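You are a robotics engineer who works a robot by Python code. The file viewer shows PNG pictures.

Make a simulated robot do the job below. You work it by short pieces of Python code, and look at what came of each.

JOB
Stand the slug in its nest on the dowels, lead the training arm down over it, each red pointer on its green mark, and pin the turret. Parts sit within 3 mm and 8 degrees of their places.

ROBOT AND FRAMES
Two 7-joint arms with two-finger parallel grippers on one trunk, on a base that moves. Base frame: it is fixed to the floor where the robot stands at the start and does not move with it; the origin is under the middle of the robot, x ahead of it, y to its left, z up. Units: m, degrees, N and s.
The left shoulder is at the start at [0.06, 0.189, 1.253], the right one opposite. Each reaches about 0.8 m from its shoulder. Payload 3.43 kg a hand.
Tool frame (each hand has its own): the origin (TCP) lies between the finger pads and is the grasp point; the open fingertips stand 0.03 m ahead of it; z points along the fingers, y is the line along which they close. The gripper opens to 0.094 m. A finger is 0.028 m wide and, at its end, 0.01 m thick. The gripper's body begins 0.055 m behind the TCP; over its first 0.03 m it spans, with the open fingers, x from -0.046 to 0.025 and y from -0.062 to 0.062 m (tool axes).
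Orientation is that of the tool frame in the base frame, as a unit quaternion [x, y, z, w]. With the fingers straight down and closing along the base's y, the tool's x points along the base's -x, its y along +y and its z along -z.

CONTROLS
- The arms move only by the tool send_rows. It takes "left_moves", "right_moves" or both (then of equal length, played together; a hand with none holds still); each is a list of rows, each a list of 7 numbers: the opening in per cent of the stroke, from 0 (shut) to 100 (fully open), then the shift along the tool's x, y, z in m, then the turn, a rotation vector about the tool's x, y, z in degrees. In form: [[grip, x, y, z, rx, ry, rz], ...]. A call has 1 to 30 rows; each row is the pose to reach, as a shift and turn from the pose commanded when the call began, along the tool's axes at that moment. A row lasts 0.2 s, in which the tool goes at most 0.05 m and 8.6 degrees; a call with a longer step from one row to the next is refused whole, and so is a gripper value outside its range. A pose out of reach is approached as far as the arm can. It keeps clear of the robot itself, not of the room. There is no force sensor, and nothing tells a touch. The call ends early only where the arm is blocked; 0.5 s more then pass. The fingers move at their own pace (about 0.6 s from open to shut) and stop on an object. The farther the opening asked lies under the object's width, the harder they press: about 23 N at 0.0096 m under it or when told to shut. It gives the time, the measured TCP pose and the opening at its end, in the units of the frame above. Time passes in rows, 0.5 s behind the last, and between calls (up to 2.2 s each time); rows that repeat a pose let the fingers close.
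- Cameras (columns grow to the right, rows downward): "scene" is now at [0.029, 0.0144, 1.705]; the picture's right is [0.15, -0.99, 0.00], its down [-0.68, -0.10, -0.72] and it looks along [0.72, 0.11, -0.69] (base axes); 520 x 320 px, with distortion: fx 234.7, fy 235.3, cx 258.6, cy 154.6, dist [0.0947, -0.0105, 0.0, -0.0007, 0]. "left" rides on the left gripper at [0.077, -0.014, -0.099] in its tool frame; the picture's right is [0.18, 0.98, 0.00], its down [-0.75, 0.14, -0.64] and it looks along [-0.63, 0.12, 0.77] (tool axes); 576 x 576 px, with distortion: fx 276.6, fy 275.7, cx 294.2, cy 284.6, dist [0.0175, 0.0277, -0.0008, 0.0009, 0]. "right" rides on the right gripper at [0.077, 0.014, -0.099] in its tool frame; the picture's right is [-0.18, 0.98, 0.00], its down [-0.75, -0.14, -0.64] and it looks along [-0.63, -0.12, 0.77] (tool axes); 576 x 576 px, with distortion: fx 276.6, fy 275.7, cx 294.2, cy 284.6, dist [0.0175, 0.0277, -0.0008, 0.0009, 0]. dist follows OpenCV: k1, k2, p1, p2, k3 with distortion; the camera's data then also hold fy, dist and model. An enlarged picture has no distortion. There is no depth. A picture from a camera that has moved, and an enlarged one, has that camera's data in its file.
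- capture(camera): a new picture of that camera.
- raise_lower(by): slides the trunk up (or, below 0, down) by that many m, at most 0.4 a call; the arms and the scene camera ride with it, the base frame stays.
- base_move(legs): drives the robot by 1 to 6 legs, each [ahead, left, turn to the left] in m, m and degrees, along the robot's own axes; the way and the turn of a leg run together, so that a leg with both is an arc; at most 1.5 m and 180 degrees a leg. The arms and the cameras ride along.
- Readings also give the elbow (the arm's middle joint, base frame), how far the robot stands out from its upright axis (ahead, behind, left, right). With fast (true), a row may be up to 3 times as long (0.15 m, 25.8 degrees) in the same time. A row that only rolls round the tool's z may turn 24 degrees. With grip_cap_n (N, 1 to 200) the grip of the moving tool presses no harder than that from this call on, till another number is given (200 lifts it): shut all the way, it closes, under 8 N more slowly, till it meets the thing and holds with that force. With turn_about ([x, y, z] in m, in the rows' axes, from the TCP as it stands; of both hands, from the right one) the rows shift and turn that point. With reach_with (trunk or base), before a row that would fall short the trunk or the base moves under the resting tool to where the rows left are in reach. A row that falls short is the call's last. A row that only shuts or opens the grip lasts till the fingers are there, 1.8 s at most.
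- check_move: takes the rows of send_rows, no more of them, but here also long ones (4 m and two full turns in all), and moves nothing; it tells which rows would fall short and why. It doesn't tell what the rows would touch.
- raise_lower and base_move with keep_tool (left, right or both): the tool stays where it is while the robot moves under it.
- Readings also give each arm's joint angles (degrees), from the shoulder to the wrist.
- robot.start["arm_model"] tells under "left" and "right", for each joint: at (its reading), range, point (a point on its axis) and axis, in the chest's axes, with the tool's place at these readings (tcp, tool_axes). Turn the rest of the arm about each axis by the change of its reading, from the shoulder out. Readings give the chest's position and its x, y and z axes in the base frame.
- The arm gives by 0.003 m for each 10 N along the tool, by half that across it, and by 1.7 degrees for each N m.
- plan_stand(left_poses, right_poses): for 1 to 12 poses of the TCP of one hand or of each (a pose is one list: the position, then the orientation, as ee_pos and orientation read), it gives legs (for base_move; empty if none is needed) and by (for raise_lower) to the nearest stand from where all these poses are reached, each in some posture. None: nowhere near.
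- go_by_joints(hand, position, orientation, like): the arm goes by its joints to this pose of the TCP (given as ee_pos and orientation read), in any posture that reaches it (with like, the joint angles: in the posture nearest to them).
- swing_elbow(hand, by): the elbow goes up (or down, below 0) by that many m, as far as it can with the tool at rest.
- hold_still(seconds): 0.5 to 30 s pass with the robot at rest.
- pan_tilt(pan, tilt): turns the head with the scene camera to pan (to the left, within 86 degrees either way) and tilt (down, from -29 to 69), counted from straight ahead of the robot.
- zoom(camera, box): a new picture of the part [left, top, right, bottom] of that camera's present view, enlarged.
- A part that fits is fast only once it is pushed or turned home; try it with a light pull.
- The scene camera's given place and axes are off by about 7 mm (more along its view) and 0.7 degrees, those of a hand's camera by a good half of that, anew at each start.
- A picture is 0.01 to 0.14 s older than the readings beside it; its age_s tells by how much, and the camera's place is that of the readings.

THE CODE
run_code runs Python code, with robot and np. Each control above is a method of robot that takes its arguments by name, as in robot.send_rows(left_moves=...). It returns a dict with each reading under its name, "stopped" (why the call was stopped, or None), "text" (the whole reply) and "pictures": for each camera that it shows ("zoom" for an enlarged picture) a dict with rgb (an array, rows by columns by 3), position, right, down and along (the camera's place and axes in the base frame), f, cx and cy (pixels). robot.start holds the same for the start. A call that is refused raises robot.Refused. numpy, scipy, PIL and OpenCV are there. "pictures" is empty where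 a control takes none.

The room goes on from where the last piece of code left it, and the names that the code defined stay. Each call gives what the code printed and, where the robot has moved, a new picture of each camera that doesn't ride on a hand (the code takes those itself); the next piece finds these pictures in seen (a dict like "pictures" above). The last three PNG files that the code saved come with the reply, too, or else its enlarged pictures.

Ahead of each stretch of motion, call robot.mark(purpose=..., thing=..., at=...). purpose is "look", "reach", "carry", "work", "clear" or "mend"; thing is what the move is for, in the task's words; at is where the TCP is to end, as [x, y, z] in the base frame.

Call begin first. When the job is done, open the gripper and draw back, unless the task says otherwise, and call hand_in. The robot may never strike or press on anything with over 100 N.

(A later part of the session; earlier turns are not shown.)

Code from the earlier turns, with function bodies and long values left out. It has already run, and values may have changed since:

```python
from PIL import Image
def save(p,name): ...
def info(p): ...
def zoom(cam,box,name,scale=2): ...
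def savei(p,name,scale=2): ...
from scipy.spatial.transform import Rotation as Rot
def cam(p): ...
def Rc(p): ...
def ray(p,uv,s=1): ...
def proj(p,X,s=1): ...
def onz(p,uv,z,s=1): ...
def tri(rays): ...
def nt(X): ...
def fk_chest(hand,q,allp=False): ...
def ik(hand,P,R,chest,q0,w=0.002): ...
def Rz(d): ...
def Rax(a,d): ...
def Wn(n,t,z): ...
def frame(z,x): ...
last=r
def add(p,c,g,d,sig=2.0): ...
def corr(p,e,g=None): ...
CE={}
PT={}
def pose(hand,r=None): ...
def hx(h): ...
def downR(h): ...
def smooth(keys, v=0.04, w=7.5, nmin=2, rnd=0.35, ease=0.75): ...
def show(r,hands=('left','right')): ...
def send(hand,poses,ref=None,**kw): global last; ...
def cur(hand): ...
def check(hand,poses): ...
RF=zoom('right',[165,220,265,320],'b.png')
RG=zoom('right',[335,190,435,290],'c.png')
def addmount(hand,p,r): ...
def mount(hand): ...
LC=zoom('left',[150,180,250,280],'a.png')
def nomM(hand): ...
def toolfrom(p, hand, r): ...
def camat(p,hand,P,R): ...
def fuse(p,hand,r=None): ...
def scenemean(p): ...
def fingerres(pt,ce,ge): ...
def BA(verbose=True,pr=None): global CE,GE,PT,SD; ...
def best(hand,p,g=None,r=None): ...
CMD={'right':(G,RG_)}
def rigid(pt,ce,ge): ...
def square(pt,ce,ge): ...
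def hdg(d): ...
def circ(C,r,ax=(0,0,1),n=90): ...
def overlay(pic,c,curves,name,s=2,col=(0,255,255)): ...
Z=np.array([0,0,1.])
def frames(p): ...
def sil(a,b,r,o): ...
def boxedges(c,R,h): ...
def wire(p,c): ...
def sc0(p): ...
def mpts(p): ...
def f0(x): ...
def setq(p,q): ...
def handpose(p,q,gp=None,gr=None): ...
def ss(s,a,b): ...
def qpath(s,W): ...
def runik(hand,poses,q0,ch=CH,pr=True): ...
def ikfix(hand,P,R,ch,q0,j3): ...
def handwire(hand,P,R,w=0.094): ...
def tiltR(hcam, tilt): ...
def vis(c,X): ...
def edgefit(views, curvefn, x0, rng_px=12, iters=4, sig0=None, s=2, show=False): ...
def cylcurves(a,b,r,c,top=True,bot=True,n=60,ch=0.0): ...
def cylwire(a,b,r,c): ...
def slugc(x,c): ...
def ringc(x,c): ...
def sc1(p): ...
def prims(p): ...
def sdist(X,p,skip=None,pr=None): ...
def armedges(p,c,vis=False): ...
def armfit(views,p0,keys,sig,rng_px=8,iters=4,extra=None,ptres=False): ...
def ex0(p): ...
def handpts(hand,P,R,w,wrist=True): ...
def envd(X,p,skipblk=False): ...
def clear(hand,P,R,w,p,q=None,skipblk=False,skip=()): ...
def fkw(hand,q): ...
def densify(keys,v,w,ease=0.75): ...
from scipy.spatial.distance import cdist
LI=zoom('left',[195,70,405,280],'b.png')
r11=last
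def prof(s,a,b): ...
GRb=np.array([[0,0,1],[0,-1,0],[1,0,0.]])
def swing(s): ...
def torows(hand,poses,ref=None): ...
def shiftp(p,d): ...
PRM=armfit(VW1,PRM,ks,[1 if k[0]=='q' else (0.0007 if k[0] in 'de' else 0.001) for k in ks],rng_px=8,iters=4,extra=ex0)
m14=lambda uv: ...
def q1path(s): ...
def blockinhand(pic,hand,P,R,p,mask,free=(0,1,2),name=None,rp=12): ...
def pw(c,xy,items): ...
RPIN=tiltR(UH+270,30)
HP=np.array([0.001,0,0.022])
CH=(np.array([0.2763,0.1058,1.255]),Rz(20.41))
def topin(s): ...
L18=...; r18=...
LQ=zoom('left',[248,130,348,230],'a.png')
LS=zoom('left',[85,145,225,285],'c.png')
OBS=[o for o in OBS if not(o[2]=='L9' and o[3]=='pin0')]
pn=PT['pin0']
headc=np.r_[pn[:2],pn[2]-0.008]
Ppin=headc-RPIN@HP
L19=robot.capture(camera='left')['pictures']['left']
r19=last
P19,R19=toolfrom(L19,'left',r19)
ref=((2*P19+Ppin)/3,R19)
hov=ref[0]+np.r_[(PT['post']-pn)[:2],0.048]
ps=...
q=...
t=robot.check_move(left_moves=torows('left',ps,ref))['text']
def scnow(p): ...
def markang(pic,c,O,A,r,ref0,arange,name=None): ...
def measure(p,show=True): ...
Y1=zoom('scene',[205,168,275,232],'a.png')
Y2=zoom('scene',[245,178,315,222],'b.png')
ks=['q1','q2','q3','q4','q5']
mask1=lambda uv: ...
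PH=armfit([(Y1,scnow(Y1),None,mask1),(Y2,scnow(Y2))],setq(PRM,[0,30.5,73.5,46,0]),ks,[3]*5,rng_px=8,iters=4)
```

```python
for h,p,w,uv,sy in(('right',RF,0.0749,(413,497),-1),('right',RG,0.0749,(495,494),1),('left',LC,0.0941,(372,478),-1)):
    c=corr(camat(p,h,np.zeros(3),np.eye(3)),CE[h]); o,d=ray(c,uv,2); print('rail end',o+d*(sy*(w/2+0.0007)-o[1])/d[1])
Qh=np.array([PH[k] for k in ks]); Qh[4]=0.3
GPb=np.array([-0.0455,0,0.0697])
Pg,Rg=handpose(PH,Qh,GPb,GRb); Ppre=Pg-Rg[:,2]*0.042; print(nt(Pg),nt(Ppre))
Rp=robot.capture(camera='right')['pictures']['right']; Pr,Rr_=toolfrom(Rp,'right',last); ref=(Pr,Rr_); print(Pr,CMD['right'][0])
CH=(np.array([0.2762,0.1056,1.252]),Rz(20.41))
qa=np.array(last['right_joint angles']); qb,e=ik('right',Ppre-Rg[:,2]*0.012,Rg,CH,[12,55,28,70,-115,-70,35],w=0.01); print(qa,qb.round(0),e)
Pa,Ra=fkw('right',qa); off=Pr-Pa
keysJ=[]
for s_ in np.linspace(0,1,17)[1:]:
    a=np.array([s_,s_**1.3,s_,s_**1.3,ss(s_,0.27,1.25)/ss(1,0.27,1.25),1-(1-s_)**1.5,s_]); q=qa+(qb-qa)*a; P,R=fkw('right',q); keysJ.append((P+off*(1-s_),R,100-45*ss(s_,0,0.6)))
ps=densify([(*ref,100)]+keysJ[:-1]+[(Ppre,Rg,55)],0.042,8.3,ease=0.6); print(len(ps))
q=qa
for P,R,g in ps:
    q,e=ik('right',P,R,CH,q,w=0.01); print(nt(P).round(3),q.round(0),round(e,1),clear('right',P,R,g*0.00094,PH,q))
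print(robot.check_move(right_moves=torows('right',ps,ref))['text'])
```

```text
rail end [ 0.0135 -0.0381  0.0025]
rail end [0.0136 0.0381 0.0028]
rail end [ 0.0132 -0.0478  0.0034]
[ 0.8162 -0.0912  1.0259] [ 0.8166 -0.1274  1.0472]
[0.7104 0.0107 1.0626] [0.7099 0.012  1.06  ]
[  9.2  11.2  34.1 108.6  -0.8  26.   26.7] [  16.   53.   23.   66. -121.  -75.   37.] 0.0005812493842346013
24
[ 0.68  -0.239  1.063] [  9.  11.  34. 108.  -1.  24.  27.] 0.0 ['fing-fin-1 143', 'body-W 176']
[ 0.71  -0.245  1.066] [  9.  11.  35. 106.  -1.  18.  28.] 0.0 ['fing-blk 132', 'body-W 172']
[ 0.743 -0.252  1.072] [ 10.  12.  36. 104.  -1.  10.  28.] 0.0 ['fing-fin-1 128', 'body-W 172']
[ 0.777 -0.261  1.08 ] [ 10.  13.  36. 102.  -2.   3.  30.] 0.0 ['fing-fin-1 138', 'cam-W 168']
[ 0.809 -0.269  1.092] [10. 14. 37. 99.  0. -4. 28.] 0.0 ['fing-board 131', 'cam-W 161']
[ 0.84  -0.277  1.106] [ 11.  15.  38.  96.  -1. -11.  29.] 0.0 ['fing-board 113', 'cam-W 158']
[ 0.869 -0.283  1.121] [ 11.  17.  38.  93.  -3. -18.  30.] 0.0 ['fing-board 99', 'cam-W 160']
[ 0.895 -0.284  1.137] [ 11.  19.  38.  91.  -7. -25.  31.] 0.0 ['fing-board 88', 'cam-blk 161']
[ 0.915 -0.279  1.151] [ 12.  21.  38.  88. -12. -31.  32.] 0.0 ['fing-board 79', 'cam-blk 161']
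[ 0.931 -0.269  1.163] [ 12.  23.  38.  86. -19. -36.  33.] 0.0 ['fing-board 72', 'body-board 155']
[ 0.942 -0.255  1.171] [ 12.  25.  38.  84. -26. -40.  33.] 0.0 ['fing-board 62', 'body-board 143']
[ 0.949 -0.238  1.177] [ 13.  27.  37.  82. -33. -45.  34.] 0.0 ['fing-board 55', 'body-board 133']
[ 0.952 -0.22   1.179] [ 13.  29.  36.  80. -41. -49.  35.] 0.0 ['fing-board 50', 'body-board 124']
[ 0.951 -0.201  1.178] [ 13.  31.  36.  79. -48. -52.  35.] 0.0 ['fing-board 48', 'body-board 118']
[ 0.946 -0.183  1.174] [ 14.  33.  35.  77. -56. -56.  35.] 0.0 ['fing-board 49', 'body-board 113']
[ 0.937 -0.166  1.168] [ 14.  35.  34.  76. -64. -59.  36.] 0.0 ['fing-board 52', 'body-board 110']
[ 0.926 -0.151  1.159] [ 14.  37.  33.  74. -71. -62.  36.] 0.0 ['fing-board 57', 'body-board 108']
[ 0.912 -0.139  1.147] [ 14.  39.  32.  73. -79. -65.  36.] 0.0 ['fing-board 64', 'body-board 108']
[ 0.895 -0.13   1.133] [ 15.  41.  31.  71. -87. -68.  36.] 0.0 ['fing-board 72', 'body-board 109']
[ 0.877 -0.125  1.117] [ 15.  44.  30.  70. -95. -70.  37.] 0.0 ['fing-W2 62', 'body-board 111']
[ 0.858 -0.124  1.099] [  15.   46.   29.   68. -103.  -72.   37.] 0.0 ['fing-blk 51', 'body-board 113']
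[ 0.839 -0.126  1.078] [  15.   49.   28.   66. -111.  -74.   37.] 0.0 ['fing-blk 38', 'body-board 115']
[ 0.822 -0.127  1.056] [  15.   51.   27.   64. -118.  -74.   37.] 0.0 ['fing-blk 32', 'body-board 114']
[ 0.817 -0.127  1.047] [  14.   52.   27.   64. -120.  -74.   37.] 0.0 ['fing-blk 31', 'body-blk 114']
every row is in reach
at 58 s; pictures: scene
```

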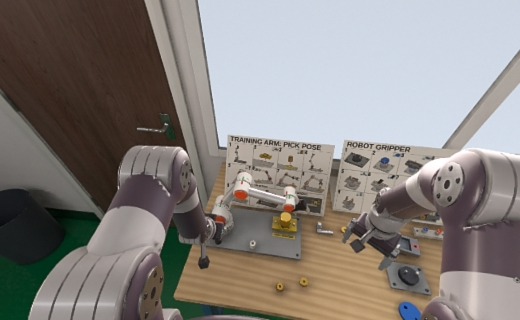

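```python
GPb=np.array([-0.0355,0,0.0743])
Pg,Rg=handpose(PH,Qh,GPb,GRb); Ppre=Pg-Rg[:,2]*0.048; print(nt(Pg),nt(Ppre))
qb,e=ik('right',Ppre-Rg[:,2]*0.012,Rg,CH,[12,55,28,70,-115,-70,35],w=0.01)
keysJ=[]
for s_ in np.linspace(0,1,21)[1:]:
    j6=np.interp(s_,[0,0.3,0.65,1],[qa[5],-12,-36,qb[5]]); j5=np.interp(s_,[0,0.24,0.3,0.65,1],[qa[4],0,-8,-85,qb[4]])
    q=qa+(qb-qa)*np.array([s_,s_**1.3,s_,s_**1.8,0,0,s_]); q[4]=j5; q[5]=j6; P,R=fkw('right',q); keysJ.append((P+off*(1-s_),R,100-45*ss(s_,0,0.6)))
ps=densify([(*ref,100)]+keysJ[:-1]+[(Ppre,Rg,55)],0.042,8.3,ease=0.6); print(len(ps))
q=qa; mins=[]
for P,R,g in ps:
    q,e=ik('right',P,R,CH,q,w=0.01); cl=clear('right',P,R,g*0.00094,PH,q); mins.append(float(cl[0].split()[1])); print(nt(P).round(3),q.round(0),round(e,1),cl)
t=robot.check_move(right_moves=torows('right',ps,ref))['text']; print(t)
if 'every row' in t and min(mins)>20:
    robot.mark(purpose='reach',thing='training arm',at=Pg.tolist())
    send('right',ps,ref); CMD['right']=(Ppre,Rg)
    R21=robot.capture(camera='right')['pictures']['right']; savei(R21,'a.png'); r21=last
    RN=zoom('right',[180,100,420,340],'b.png')
```

```text
[ 0.8162 -0.0849  1.0169] [ 0.8166 -0.1263  1.0412]
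22
[ 0.68  -0.239  1.062] [  9.  11.  34. 108.  -1.  24.  27.] 0.0 ['fing-fin-1 143', 'body-W 175']
[ 0.707 -0.245  1.062] [  9.  12.  35. 107.  -1.  17.  28.] 0.0 ['fing-fin-1 132', 'body-W 172']
[ 0.739 -0.253  1.064] [ 10.  12.  36. 105.  -1.   9.  29.] 0.0 ['fing-fin-1 127', 'body-blk 171']
[ 0.772 -0.261  1.069] [ 10.  13.  39. 101.  -3.   2.  32.] 0.0 ['fing-fin-1 135', 'cam-W 165']
[ 0.801 -0.268  1.076] [11. 14. 40. 99. -4. -5. 30.] 0.0 ['fing-board 132', 'cam-W 161']
[ 0.821 -0.268  1.082] [ 11.  16.  39.  98. -11. -11.  31.] 0.0 ['fing-board 120', 'cam-W 163']
[ 0.834 -0.263  1.083] [ 11.  18.  38.  97. -20. -14.  32.] 0.0 ['fing-board 114', 'body-blk 166']
[ 0.845 -0.256  1.083] [ 11.  20.  36.  97. -28. -17.  32.] 0.0 ['fing-board 108', 'body-blk 161']
[ 0.854 -0.248  1.083] [ 12.  23.  34.  97. -36. -19.  33.] 0.0 ['fing-board 103', 'body-blk 156']
[ 0.862 -0.238  1.083] [ 12.  25.  33.  96. -44. -22.  32.] 0.0 ['fing-board 92', 'body-blk 151']
[ 0.868 -0.227  1.081] [ 12.  27.  31.  95. -51. -25.  32.] 0.0 ['fing-board 82', 'body-blk 145']
[ 0.871 -0.215  1.078] [ 12.  30.  29.  94. -59. -28.  32.] 0.0 ['fing-board 76', 'body-blk 140']
[ 0.872 -0.204  1.074] [ 13.  32.  28.  93. -67. -30.  32.] 0.0 ['fing-board 71', 'body-blk 135']
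[ 0.871 -0.193  1.069] [ 13.  34.  26.  92. -75. -33.  32.] 0.0 ['fing-board 69', 'body-blk 131']
[ 0.867 -0.184  1.063] [ 13.  37.  24.  91. -82. -35.  32.] 0.0 ['fing-board 69', 'body-blk 125']
[ 0.866 -0.17   1.061] [ 13.  40.  23.  89. -89. -41.  32.] 0.0 ['fing-blk 62', 'body-blk 120']
[ 0.864 -0.157  1.06 ] [ 14.  43.  22.  86. -95. -47.  33.] 0.0 ['fing-blk 50', 'body-blk 116']
[ 0.857 -0.146  1.059] [  14.   46.   20.   83. -101.  -53.   34.] 0.0 ['fing-blk 39', 'body-board 113']
[ 0.847 -0.138  1.056] [  15.   50.   18.   80. -107.  -60.   34.] 0.0 ['fing-blk 34', 'body-board 111']
[ 0.835 -0.135  1.053] [  15.   53.   17.   76. -113.  -66.   35.] 0.0 ['fing-blk 33', 'body-board 111']
[ 0.821 -0.129  1.045] [  15.   57.   16.   73. -118.  -71.   35.] 0.0 ['fing-blk 29', 'body-board 111']
[ 0.817 -0.126  1.041] [  14.   58.   15.   72. -119.  -73.   35.] 0.0 ['fing-blk 28', 'body-blk 110']
right hand would fall short: row 19, 20, 21, 22 (row 19: joint 6 at its end (1 is at the shoulder); short by 0.011 m and 7.0 degrees; another posture of the arm reaches the last pose; with reach_with the robot looks for a place from which the rows are in reach)
at 58 s; pictures: scene
```

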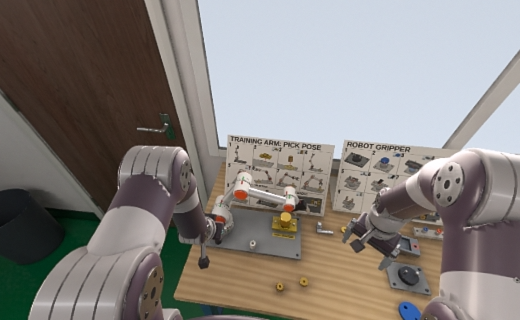

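```python
def mkswing(j6a,j6b):
    keysJ=[]
    for s_ in np.linspace(0,1,21)[1:]:
        j6=np.interp(s_,[0,0.33,0.68,1],[qa[5],j6a,j6b,qb[5]]); j5=np.interp(s_,[0,0.26,0.33,0.68,1],[qa[4],0,-7,-75,qb[4]])
        q=qa+(qb-qa)*np.array([s_,s_**1.3,s_,s_**1.8,0,0,s_]); q[4]=j5; q[5]=j6; P,R=fkw('right',q); keysJ.append((P+off*(1-s_),R,100-45*ss(s_,0,0.6)))
    return densify([(*ref,100)]+keysJ[:-1]+[(Ppre,Rg,55)],0.042,8.3,ease=0.6)
for a,b in((-18,-42),(-23,-46),(-28,-50),(-33,-55)):
    ps=mkswing(a,b); print(a,b,len(ps),max(nt(p[0])[0] for p in ps).round(3),robot.check_move(right_moves=torows('right',ps,ref))['text'][:70])
```

```text
-18 -42 22 0.895 right hand would fall short: row 18, 19, 20, 21, 22 (row 18: joint 6 a
-23 -46 22 0.898 every row is in reach
-28 -50 23 0.901 every row is in reach
-33 -55 23 0.905 every row is in reach
at 58 s; pictures: scene
```

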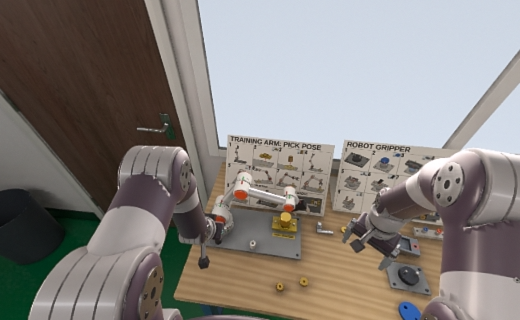

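```python
ps=mkswing(-30,-52); q=qa; mins=[]
for P,R,g in ps:
    q,e=ik('right',P,R,CH,q,w=0.01); cl=clear('right',P,R,g*0.00094,PH,q); mins.append(float(cl[0].split()[1]))
t=robot.check_move(right_moves=torows('right',ps,ref))['text']; print(t,mins)
if 'every row' in t and min(mins)>20:
    robot.mark(purpose='reach',thing='training arm',at=Pg.tolist())
    send('right',ps,ref); CMD['right']=(Ppre,Rg)
    R21=robot.capture(camera='right')['pictures']['right']; savei(R21,'a.png'); r21=last
    RN=zoom('right',[180,100,420,340],'b.png')
```

```text
every row is in reach [143.0, 132.0, 126.0, 133.0, 139.0, 124.0, 113.0, 105.0, 100.0, 92.0, 82.0, 75.0, 70.0, 67.0, 66.0, 67.0, 69.0, 57.0, 42.0, 34.0, 33.0, 29.0, 28.0]
t 63.5 stopped None chest [0.2747, 0.1062, 1.2537]
right [0.8104, 0.1664, 1.0402] [ 0.8178 -0.1251  1.0402] [0.715, -0.49, -0.409, -0.284] w 0.052 [14.1, 54.0, 24.4, 65.8, -119.4, -73.6, 35.8]
rows 23 err mm [ 0.7  1.5 -1. ] deg [ 0.24 -0.07 -0.04]
["right joints allow a turn about the tool's z of: [130.0, -220.0]"]
at 64 s; pictures: scene, a.png, b.png
```

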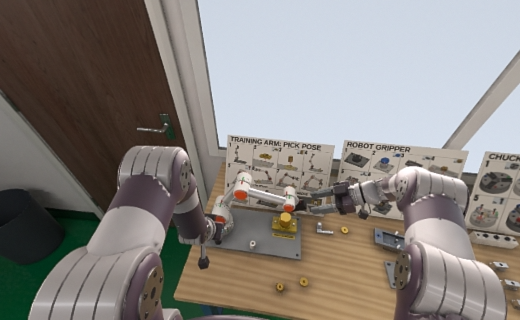

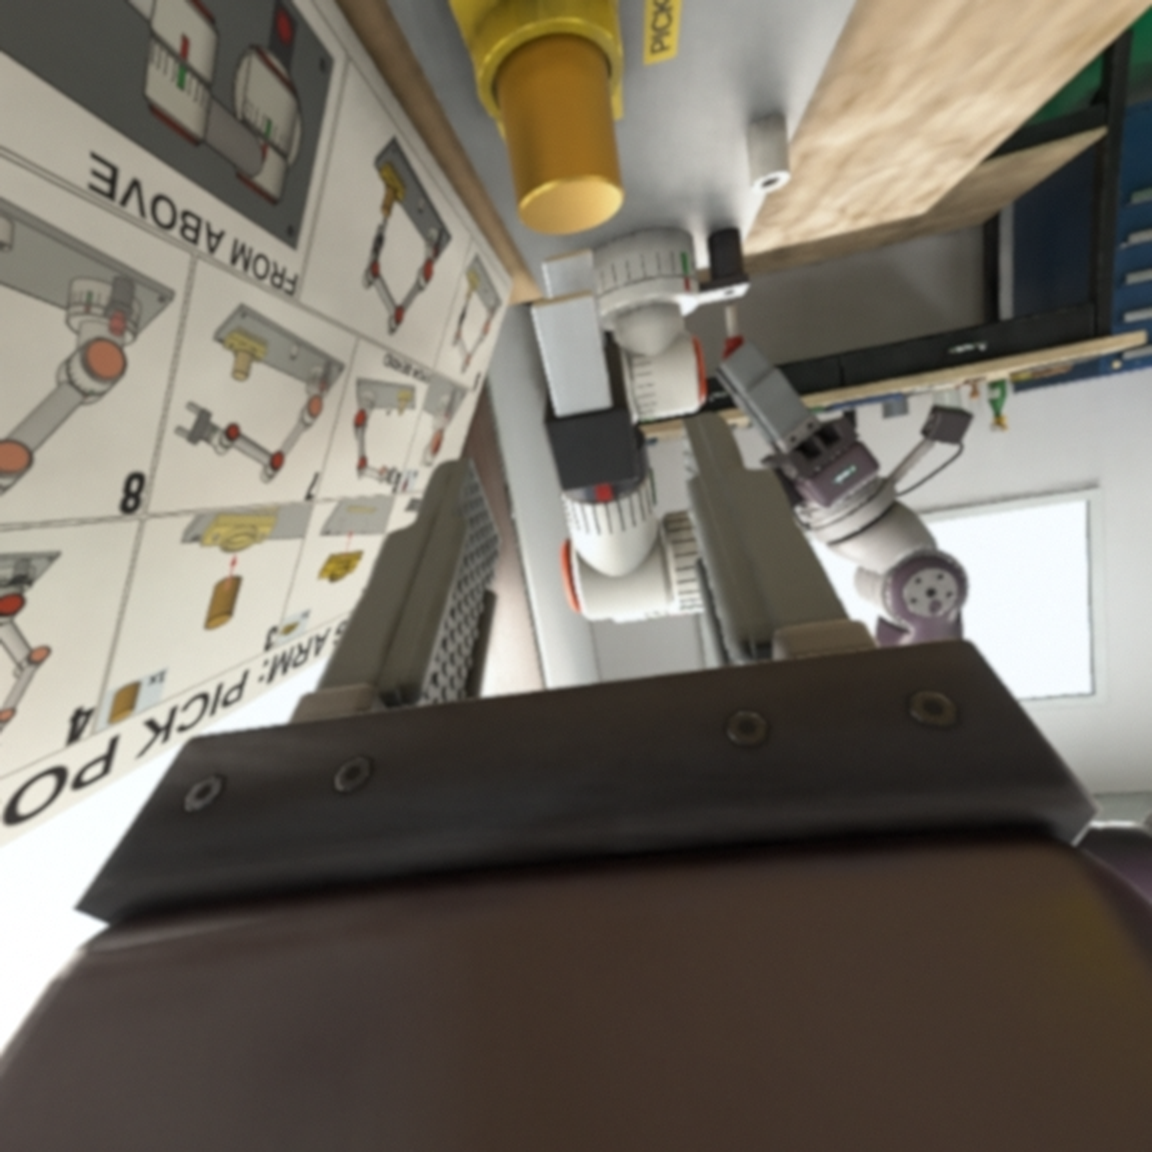

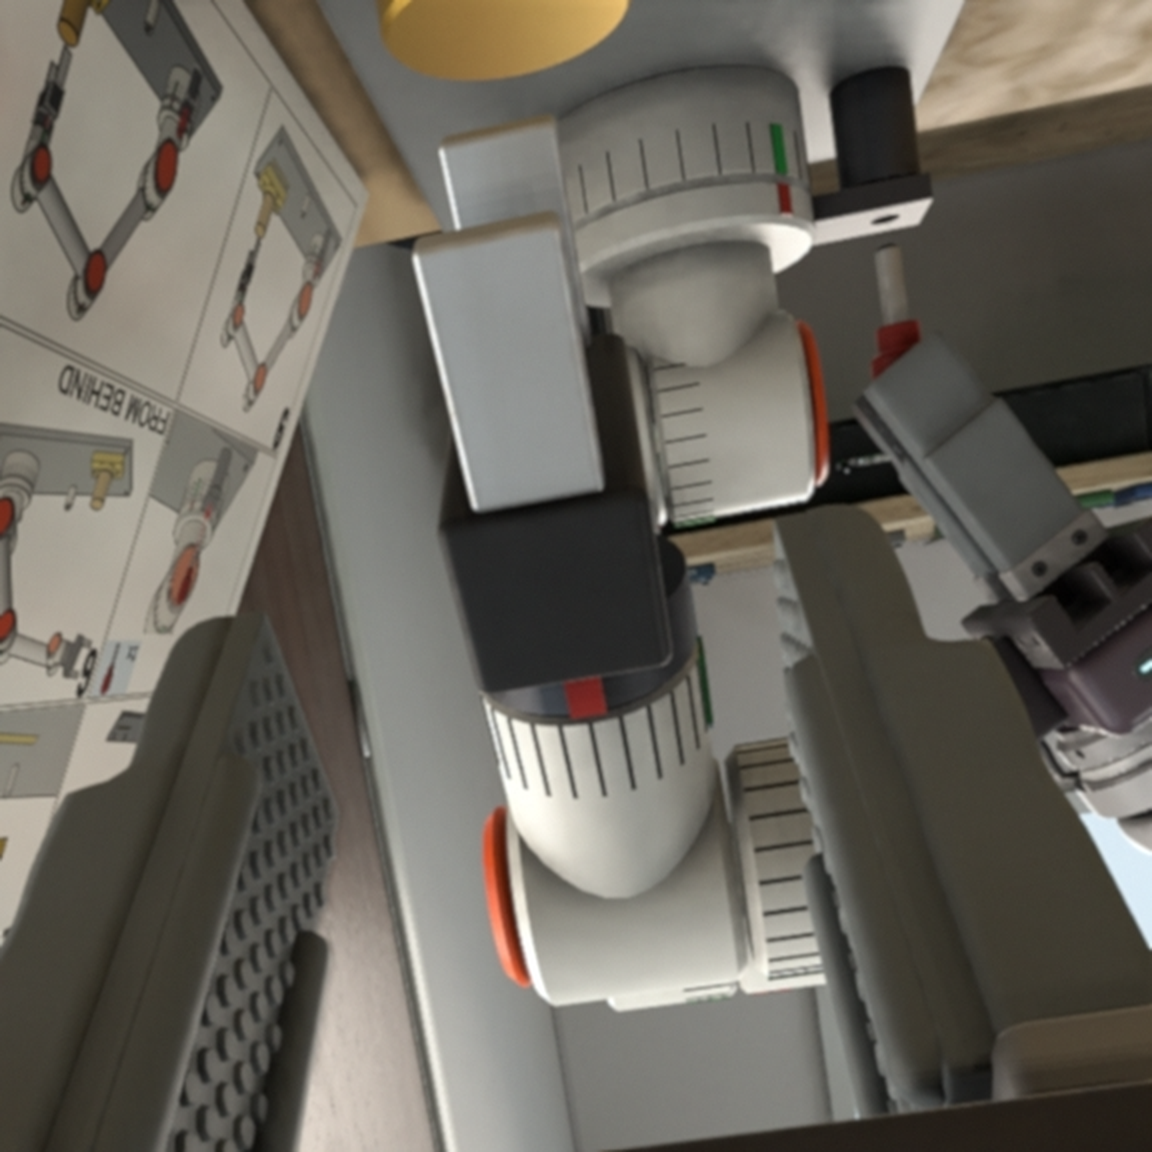

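```python
RO=zoom('right',[320,105,416,201],'c.png')
P21,R21t=toolfrom(R21,'right',r21)
Ph,Rh=blockinhand(RN,'right',P21,R21t,setq(PH,Qh),lambda uv:(uv[:,0]<735)&(uv[:,0]>400)&~((uv[:,0]>600)&(uv[:,1]<500))&~((uv[:,0]>560)&(uv[:,1]<230)),name='a.png',rp=8)
print(P21,Ph,Rh.T@(Pg-Ph)*1000,np.degrees(Rot.from_matrix(Rh.T@Rg).as_rotvec()))
```

```text
n 88 med 0.5
hand corr [-0.0013 -0.0005  0.0013]
[0.8103 0.1675 1.0407] [0.8101 0.1693 1.0411] [ 2.0857  1.9935 44.4759] [-0.0401  0.1792  0.1169]
at 64 s; pictures: c.png, a.png
```

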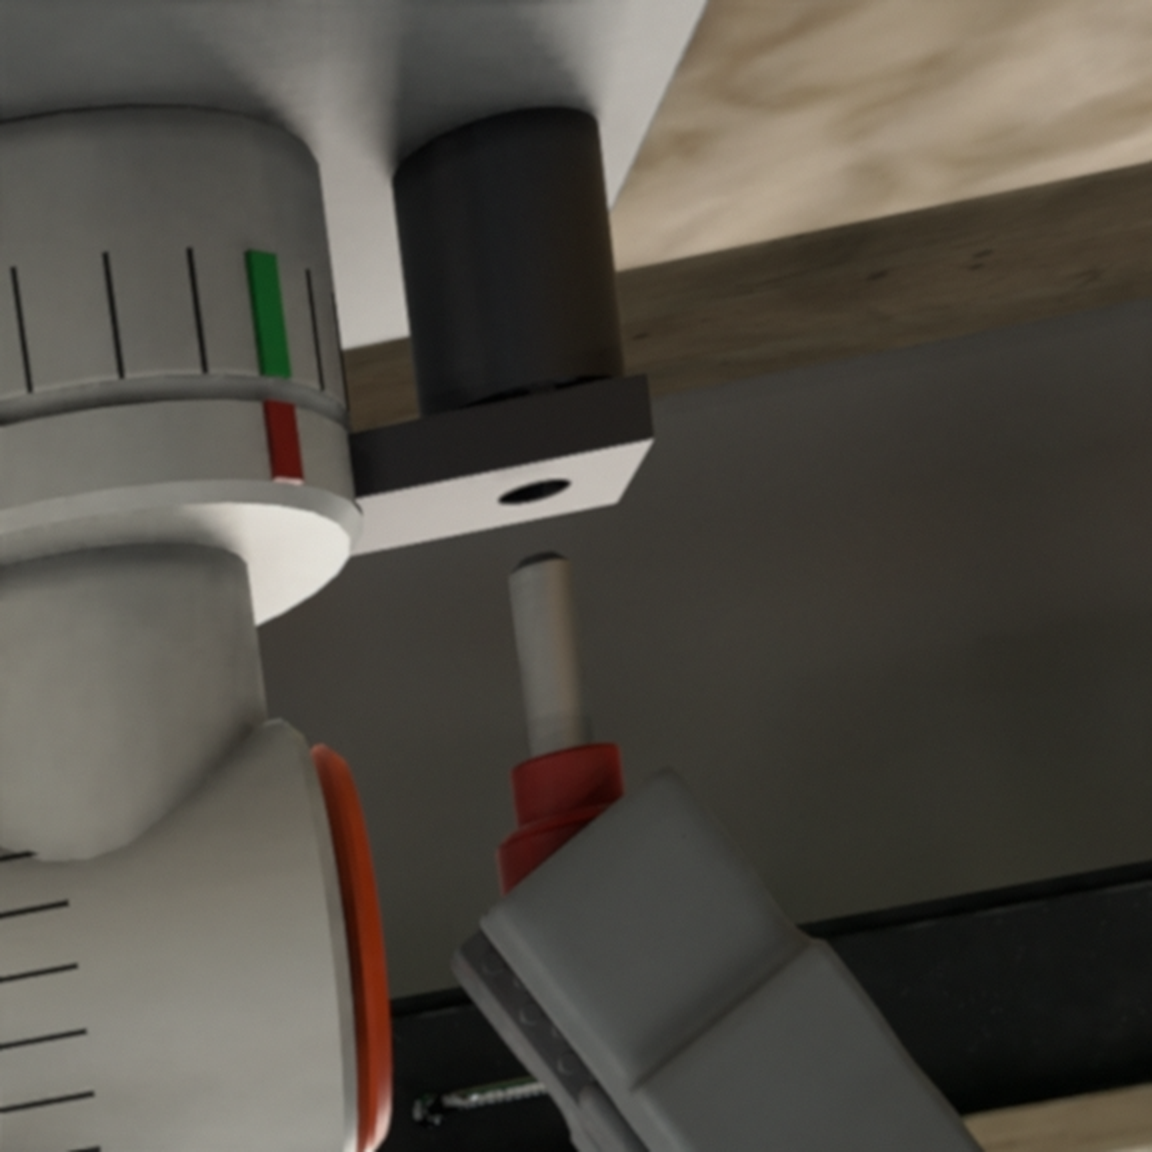

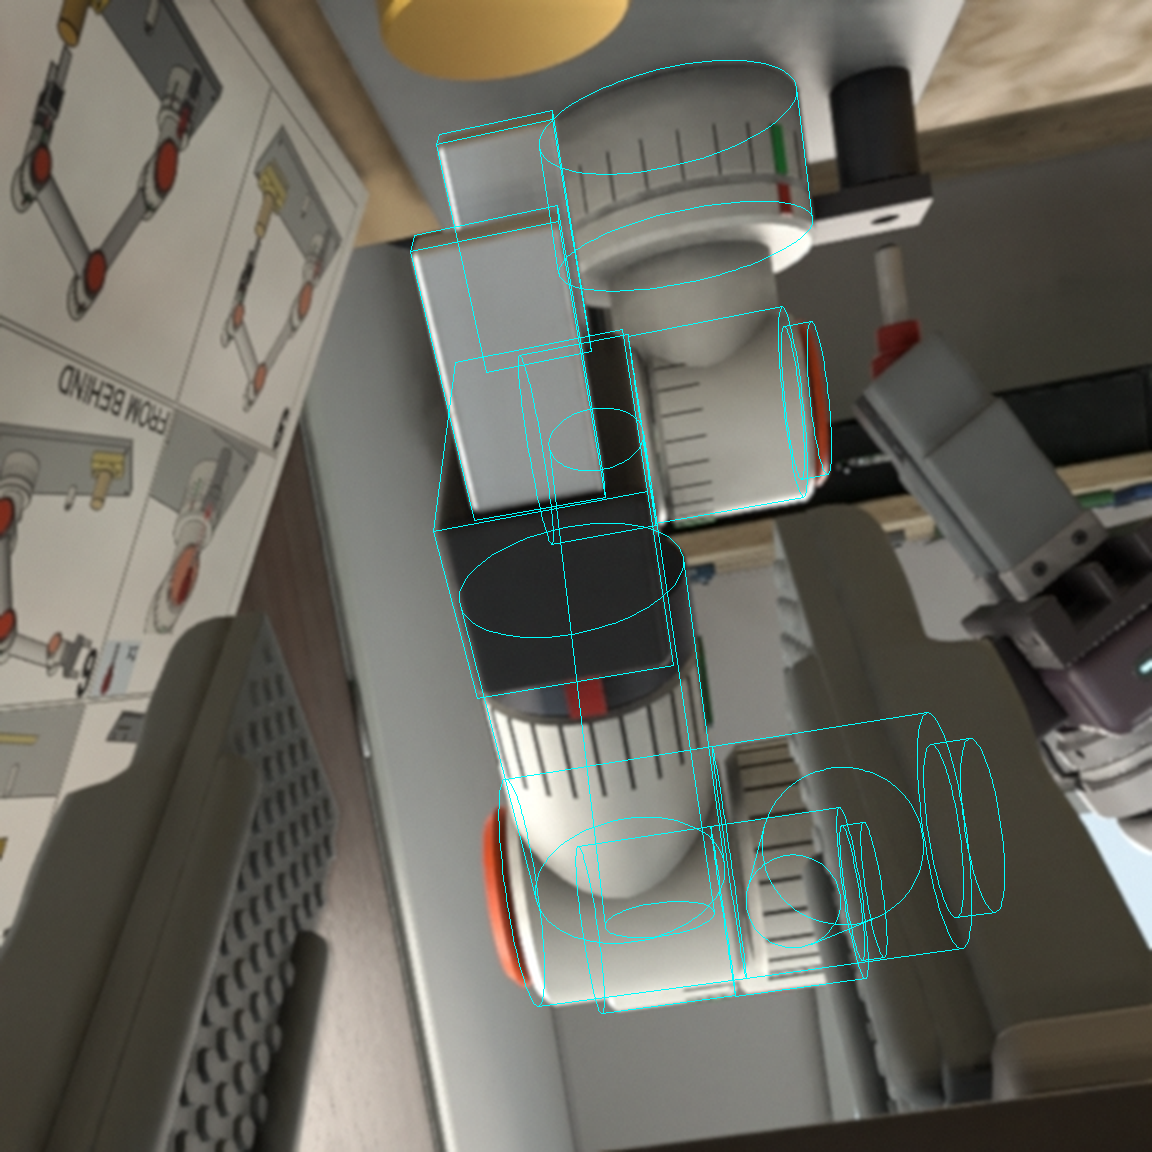

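```python
ref=(P21+R21t@np.array([-0.0003,-0.0004,0.0003]),R21t)
ps=smooth([(*ref,55),(Pg,Rg,48)],v=0.025)+[(Pg,Rg,0)]
send('right',ps,ref); CMD['right']=(Pg,Rg)
R22=robot.capture(camera='right')['pictures']['right']; r22=last
RP_=zoom('right',[180,100,420,340],'b.png'); Y3=zoom('scene',[268,182,328,222],'c.png')
P22,R22t=toolfrom(R22,'right',r22); print(P22,Pg,np.degrees(Rot.from_matrix(Rg.T@R22t).as_rotvec()))
```

```text
t 65.4 stopped None chest [0.2749, 0.106, 1.2537]
right [0.795, 0.2033, 1.0158] [ 0.8162 -0.0851  1.0158] [0.716, -0.489, -0.412, -0.282] w 0.026 [9.6, 56.1, 25.9, 65.5, -115.3, -70.0, 34.1]
rows 5 err mm [ 0.1 -0.2 -1.1] deg [0.25 0.21 0.29]
["right joints allow a turn about the tool's z of: [140.0, -220.0]"]
[0.7953 0.2036 1.0163] [0.7949 0.2035 1.0169] [-0.2253 -0.2933 -0.053 ]
at 65 s; pictures: scene, b.png, c.png
```

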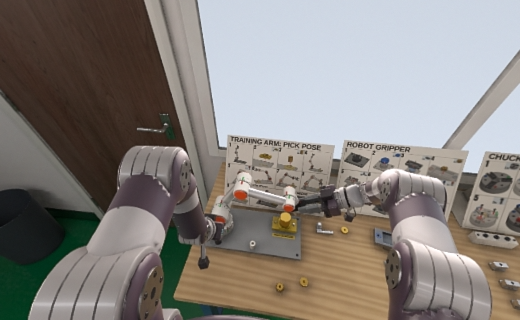

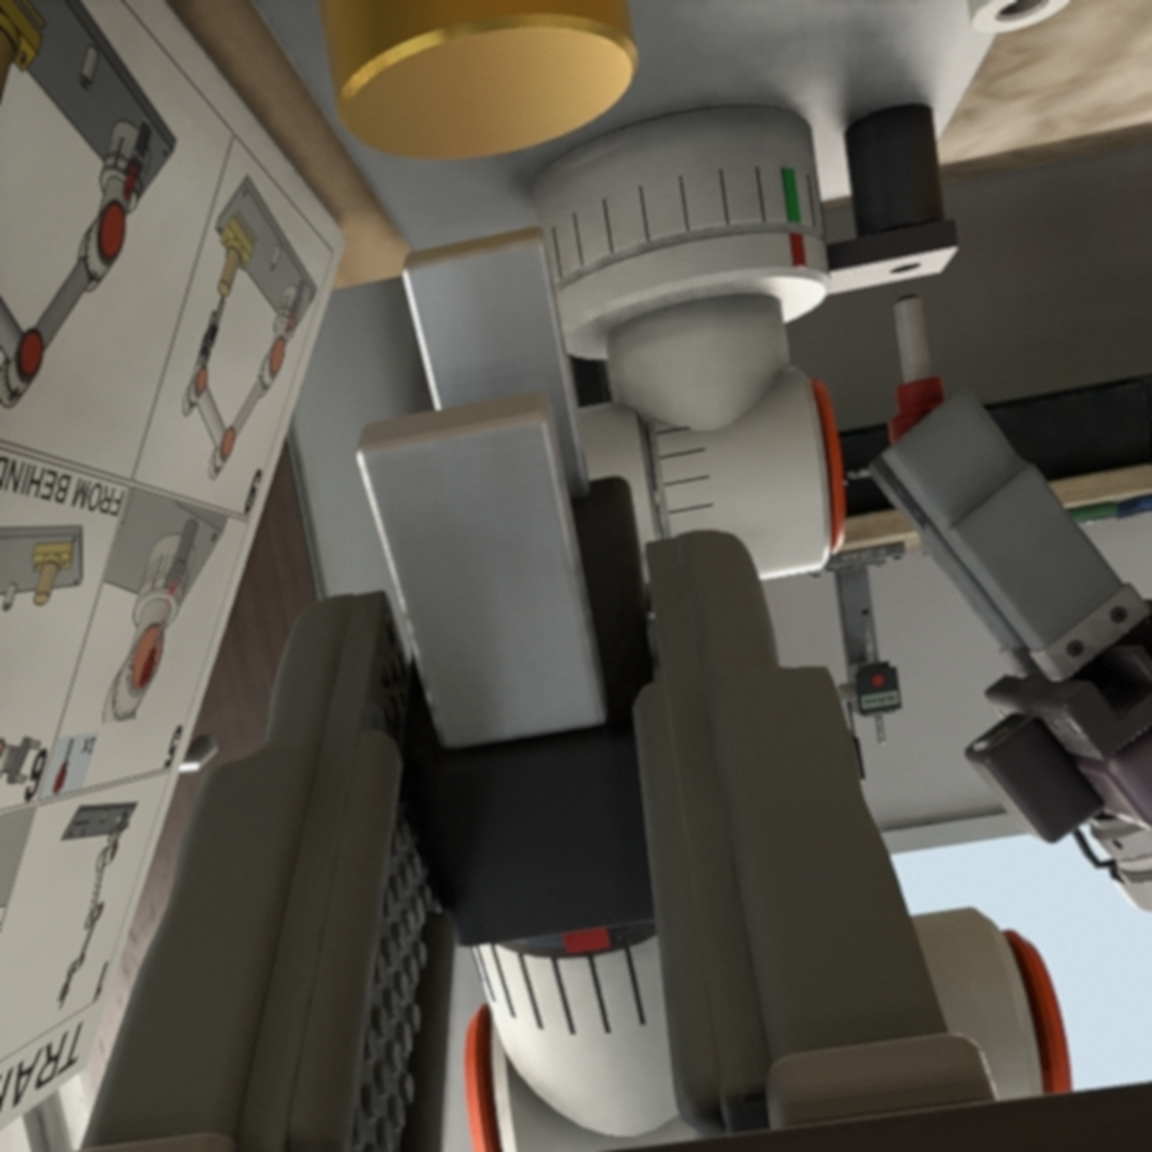

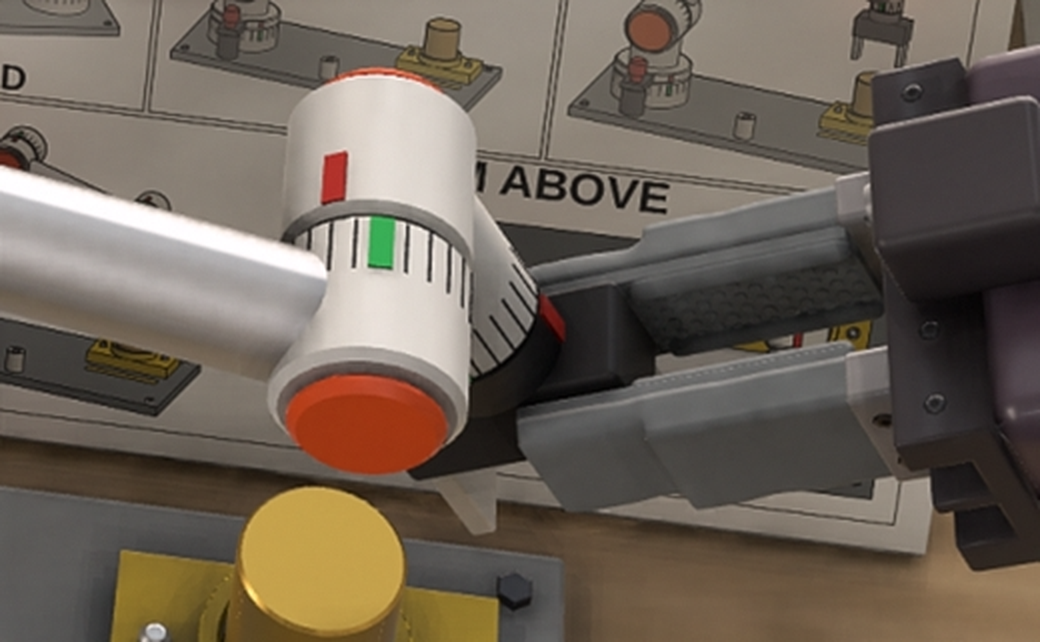

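```python
Fh=frames(setq(PH,Qh)); P0_=(P22+Pg)/2; R0_=Rot.from_matrix([R22t,Rg]).mean([0.7,0.3]).as_matrix()
GPb2=Fh['R5'].T@(P0_-Fh['T']); GRb2=Fh['R5'].T@R0_
QG=np.array([0.3,29.8,75.4,75.0,90.3])
def q2path(s): return Qh+(QG-Qh)*np.array([s,s*s,s*s,s**1.3,s])
KP=[(*handpose(PH,q2path(s),GPb2,GRb2),0) for s in np.linspace(0,1,41)]
ps=densify(KP,0.03,6.5); print(len(ps))
q=np.array(last['right_joint angles']); LHP=np.vstack(list(handpts('left',*pose('left'),0.02).values()))
for s_,(P,R,g) in zip(np.linspace(0,1,9),KP[::5]):
    q,e=ik('right',P,R,CH,q,w=0.01); print(nt(P).round(3),q.round(0),round(e,1),clear('right',P,R,0.026,setq(PH,q2path(s_)),q,skip=('blk','fin1','fin-1','R')),'L %.0f'%(1000*cdist(np.vstack(list(handpts('right',P,R,0.03).values())),LHP).min()))
t=robot.check_move(right_moves=torows('right',ps,(P0_,R0_)))['text']; print(t)
if 'every row' in t:
    robot.mark(purpose='work',thing='training arm',at=KP[-1][0].tolist())
    send('right',ps,(P0_,R0_)); CMD['right']=ps[-1][:2]
    R23=robot.capture(camera='right')['pictures']['right']; r23=last; savei(R23,'a.png')
    RQ=zoom('right',[250,250,350,350],'b.png')
    P23,R23t=toolfrom(R23,'right',r23); print((P23-CMD['right'][0])*1000,np.degrees(Rot.from_matrix(CMD['right'][1].T@R23t).as_rotvec()))
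```

```text
17
[ 0.816 -0.085  1.017] [   9.   56.   26.   65. -115.  -70.   35.] 0.0 ['fing-W2 41', 'body-W 75'] L 247
[ 0.809 -0.083  1.014] [  10.   49.   34.   73. -100.  -64.   21.] 0.0 ['fing-W 41', 'body-W 68'] L 242
[ 0.803 -0.079  1.01 ] [ 10.  44.  42.  78. -83. -64.   6.] 0.0 ['fing-W2 41', 'body-W 59'] L 236
[ 0.796 -0.072  1.004] [  8.  42.  50.  81. -65. -69.  -6.] 0.0 ['fing-W2 41', 'body-W 50'] L 230
[ 0.791 -0.064  0.999] [  4.  42.  55.  82. -48. -78. -13.] 0.0 ['fing-W 41', 'body-W 45'] L 224
[ 0.786 -0.054  0.994] [ -4.  44.  60.  82. -29. -88. -15.] 0.0 ['cam-plate 40', 'body-cW 40'] L 217
[ 0.783 -0.043  0.99 ] [-15.  47.  62.  80.  -8. -95. -10.] 0.0 ['cam-plate 27', 'body-cW 36'] L 195
[ 0.781 -0.031  0.987] [-27.  50.  62.  76.  15. -97.  -3.] 0.0 ['cam-plate 18', 'body-cW 35'] L 173
[ 0.78  -0.018  0.986] [-37.  52.  60.  72.  36. -93.   3.] 0.0 ['cam-plate 15', 'body-cW 34'] L 147
every row is in reach
t 69.1 stopped None chest [0.2753, 0.1062, 1.2506]
right [0.7369, 0.2528, 0.985] [ 0.7788 -0.0186  0.985 ] [-0.128, 0.694, 0.127, 0.697] w 0.026 [-36.9, 50.9, 61.7, 71.1, 36.7, -93.2, 2.1]
rows 17 err mm [-0.4 -1.2 -0.7] deg [-0.26 -0.12 -0.31]
["right joints allow a turn about the tool's z of: [170.0, -180.0]"]
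[-0.0351 -0.4953 -0.3188] [ 0.3248 -0.0314 -0.2634]
at 69 s; pictures: scene, a.png, b.png
```

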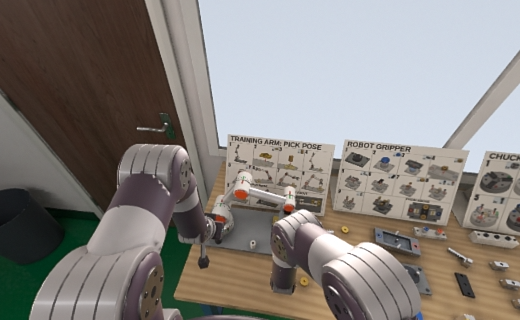

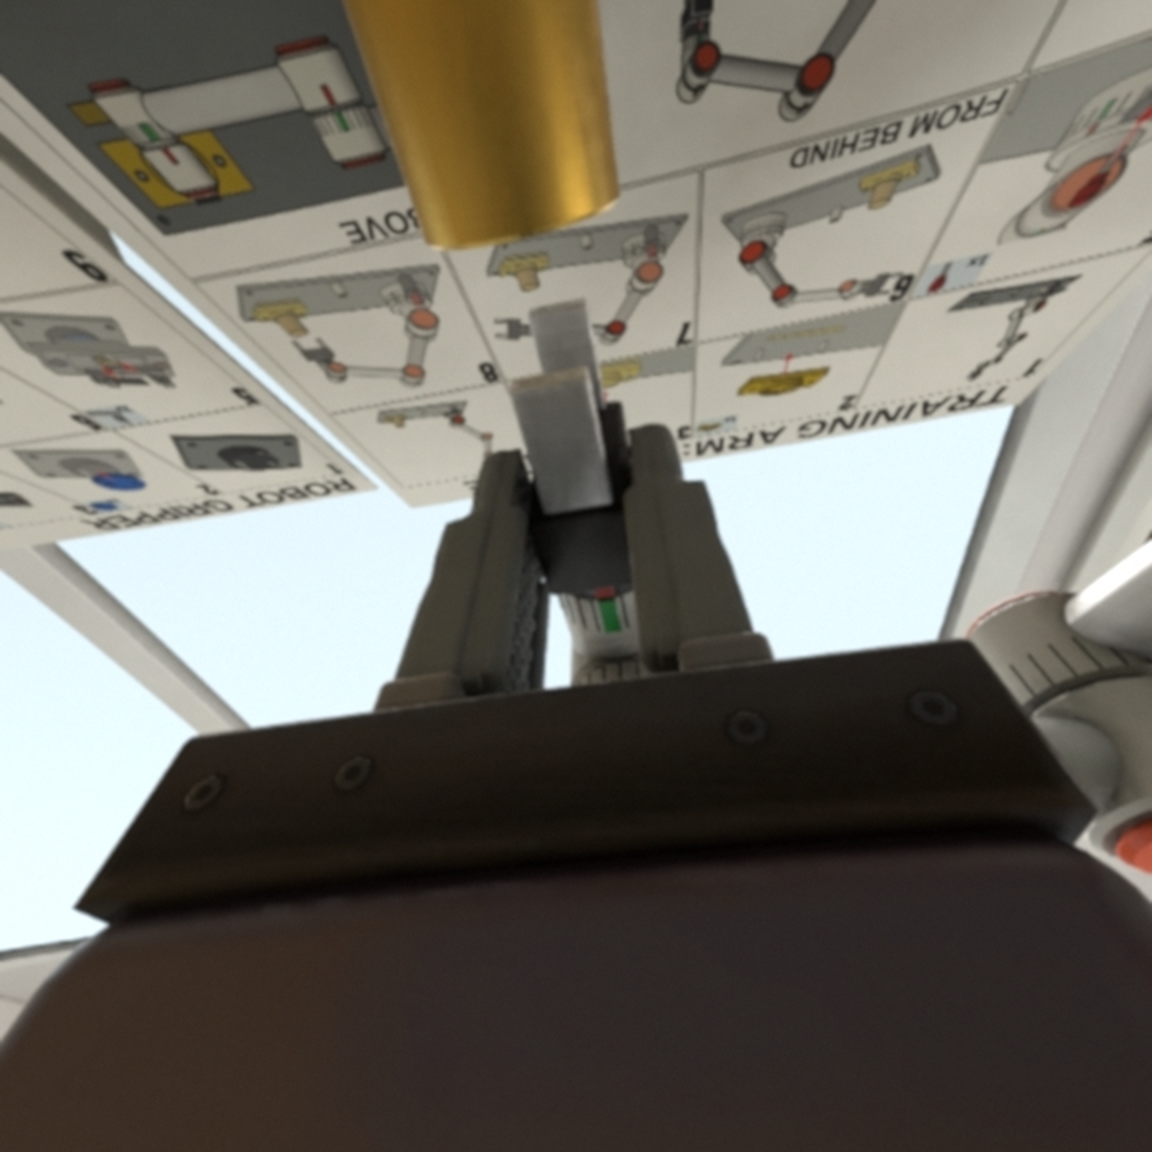

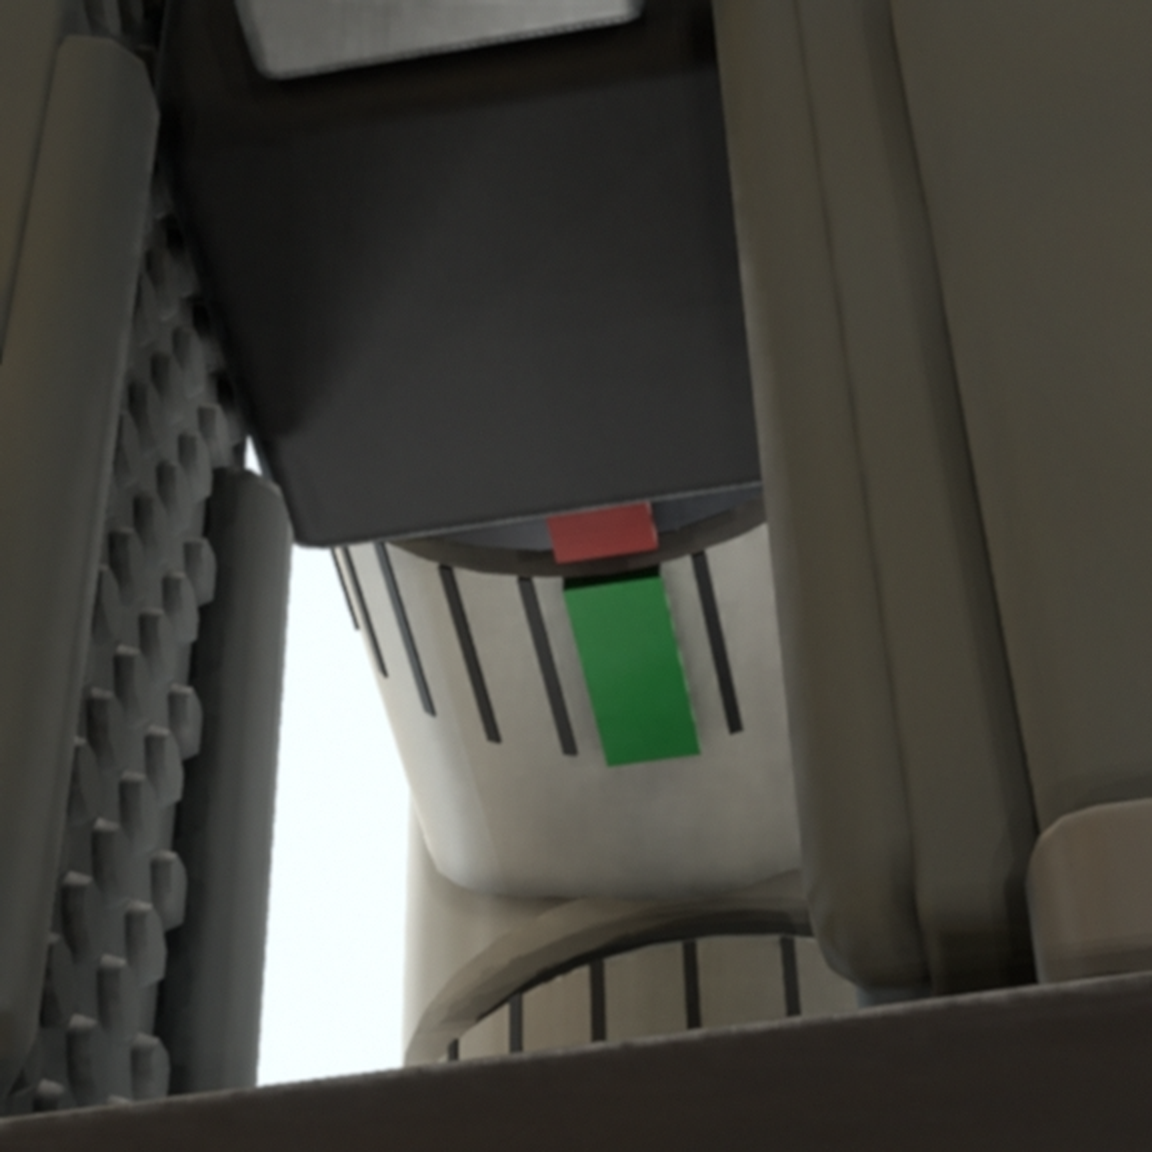

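```python
Y1=zoom('scene',[205,168,275,232],'a.png'); Y2=zoom('scene',[245,178,315,222],'b.png')
PG=armfit([(Y1,scnow(Y1),None,mask1),(Y2,scnow(Y2),None,lambda uv:uv[:,1]<440)],setq(PRM,QG),['q1','q2','q3'],[3]*3,rng_px=6,iters=4)
LX=zoom('left',[215,100,385,270],'b.png'); RR=zoom('right',[160,0,360,200],'c.png')
res=measure(PG); print(info(Y1),info(LX))
```

```text
n [207, 90] med 0.45
{'q1': '0.36+-0.05', 'q2': '29.82+-0.04', 'q3': '75.25+-0.08'}
shoulder pointer - mark -0.20 deg {'red': [0.8, 9.3], 'green': [1.0, 9.3]}
elbow pointer - mark 0.00 deg {'red': [0.6, 11.1], 'green': [0.6, 11.1]}
wrist pointer - mark 0.05 deg {'red': [0.0, 13.4], 'green': [-0.0, 13.5]}
{'position': [0.2969, 0.1286, 1.7024], 'right': [0.482, -0.8762, 0.0007], 'down': [-0.6034, -0.3325, -0.7248], 'along': [0.6353, 0.3489, -0.6889], 'f': 1193.8, 'cx': 353.8, 'cy': -67.7, 'age_s': 0.029} {'position': [0.4763, 0.395, 1.022], 'right': [-0.4982, 0.8617, -0.096], 'down': [0.2579, 0.2531, 0.9324], 'along': [0.8278, 0.4398, -0.3483], 'f': 939.3, 'cx': 268.5, 'cy': 622.7, 'age_s': 0.038}
at 69 s; pictures: b.png, c.png, m.png
```

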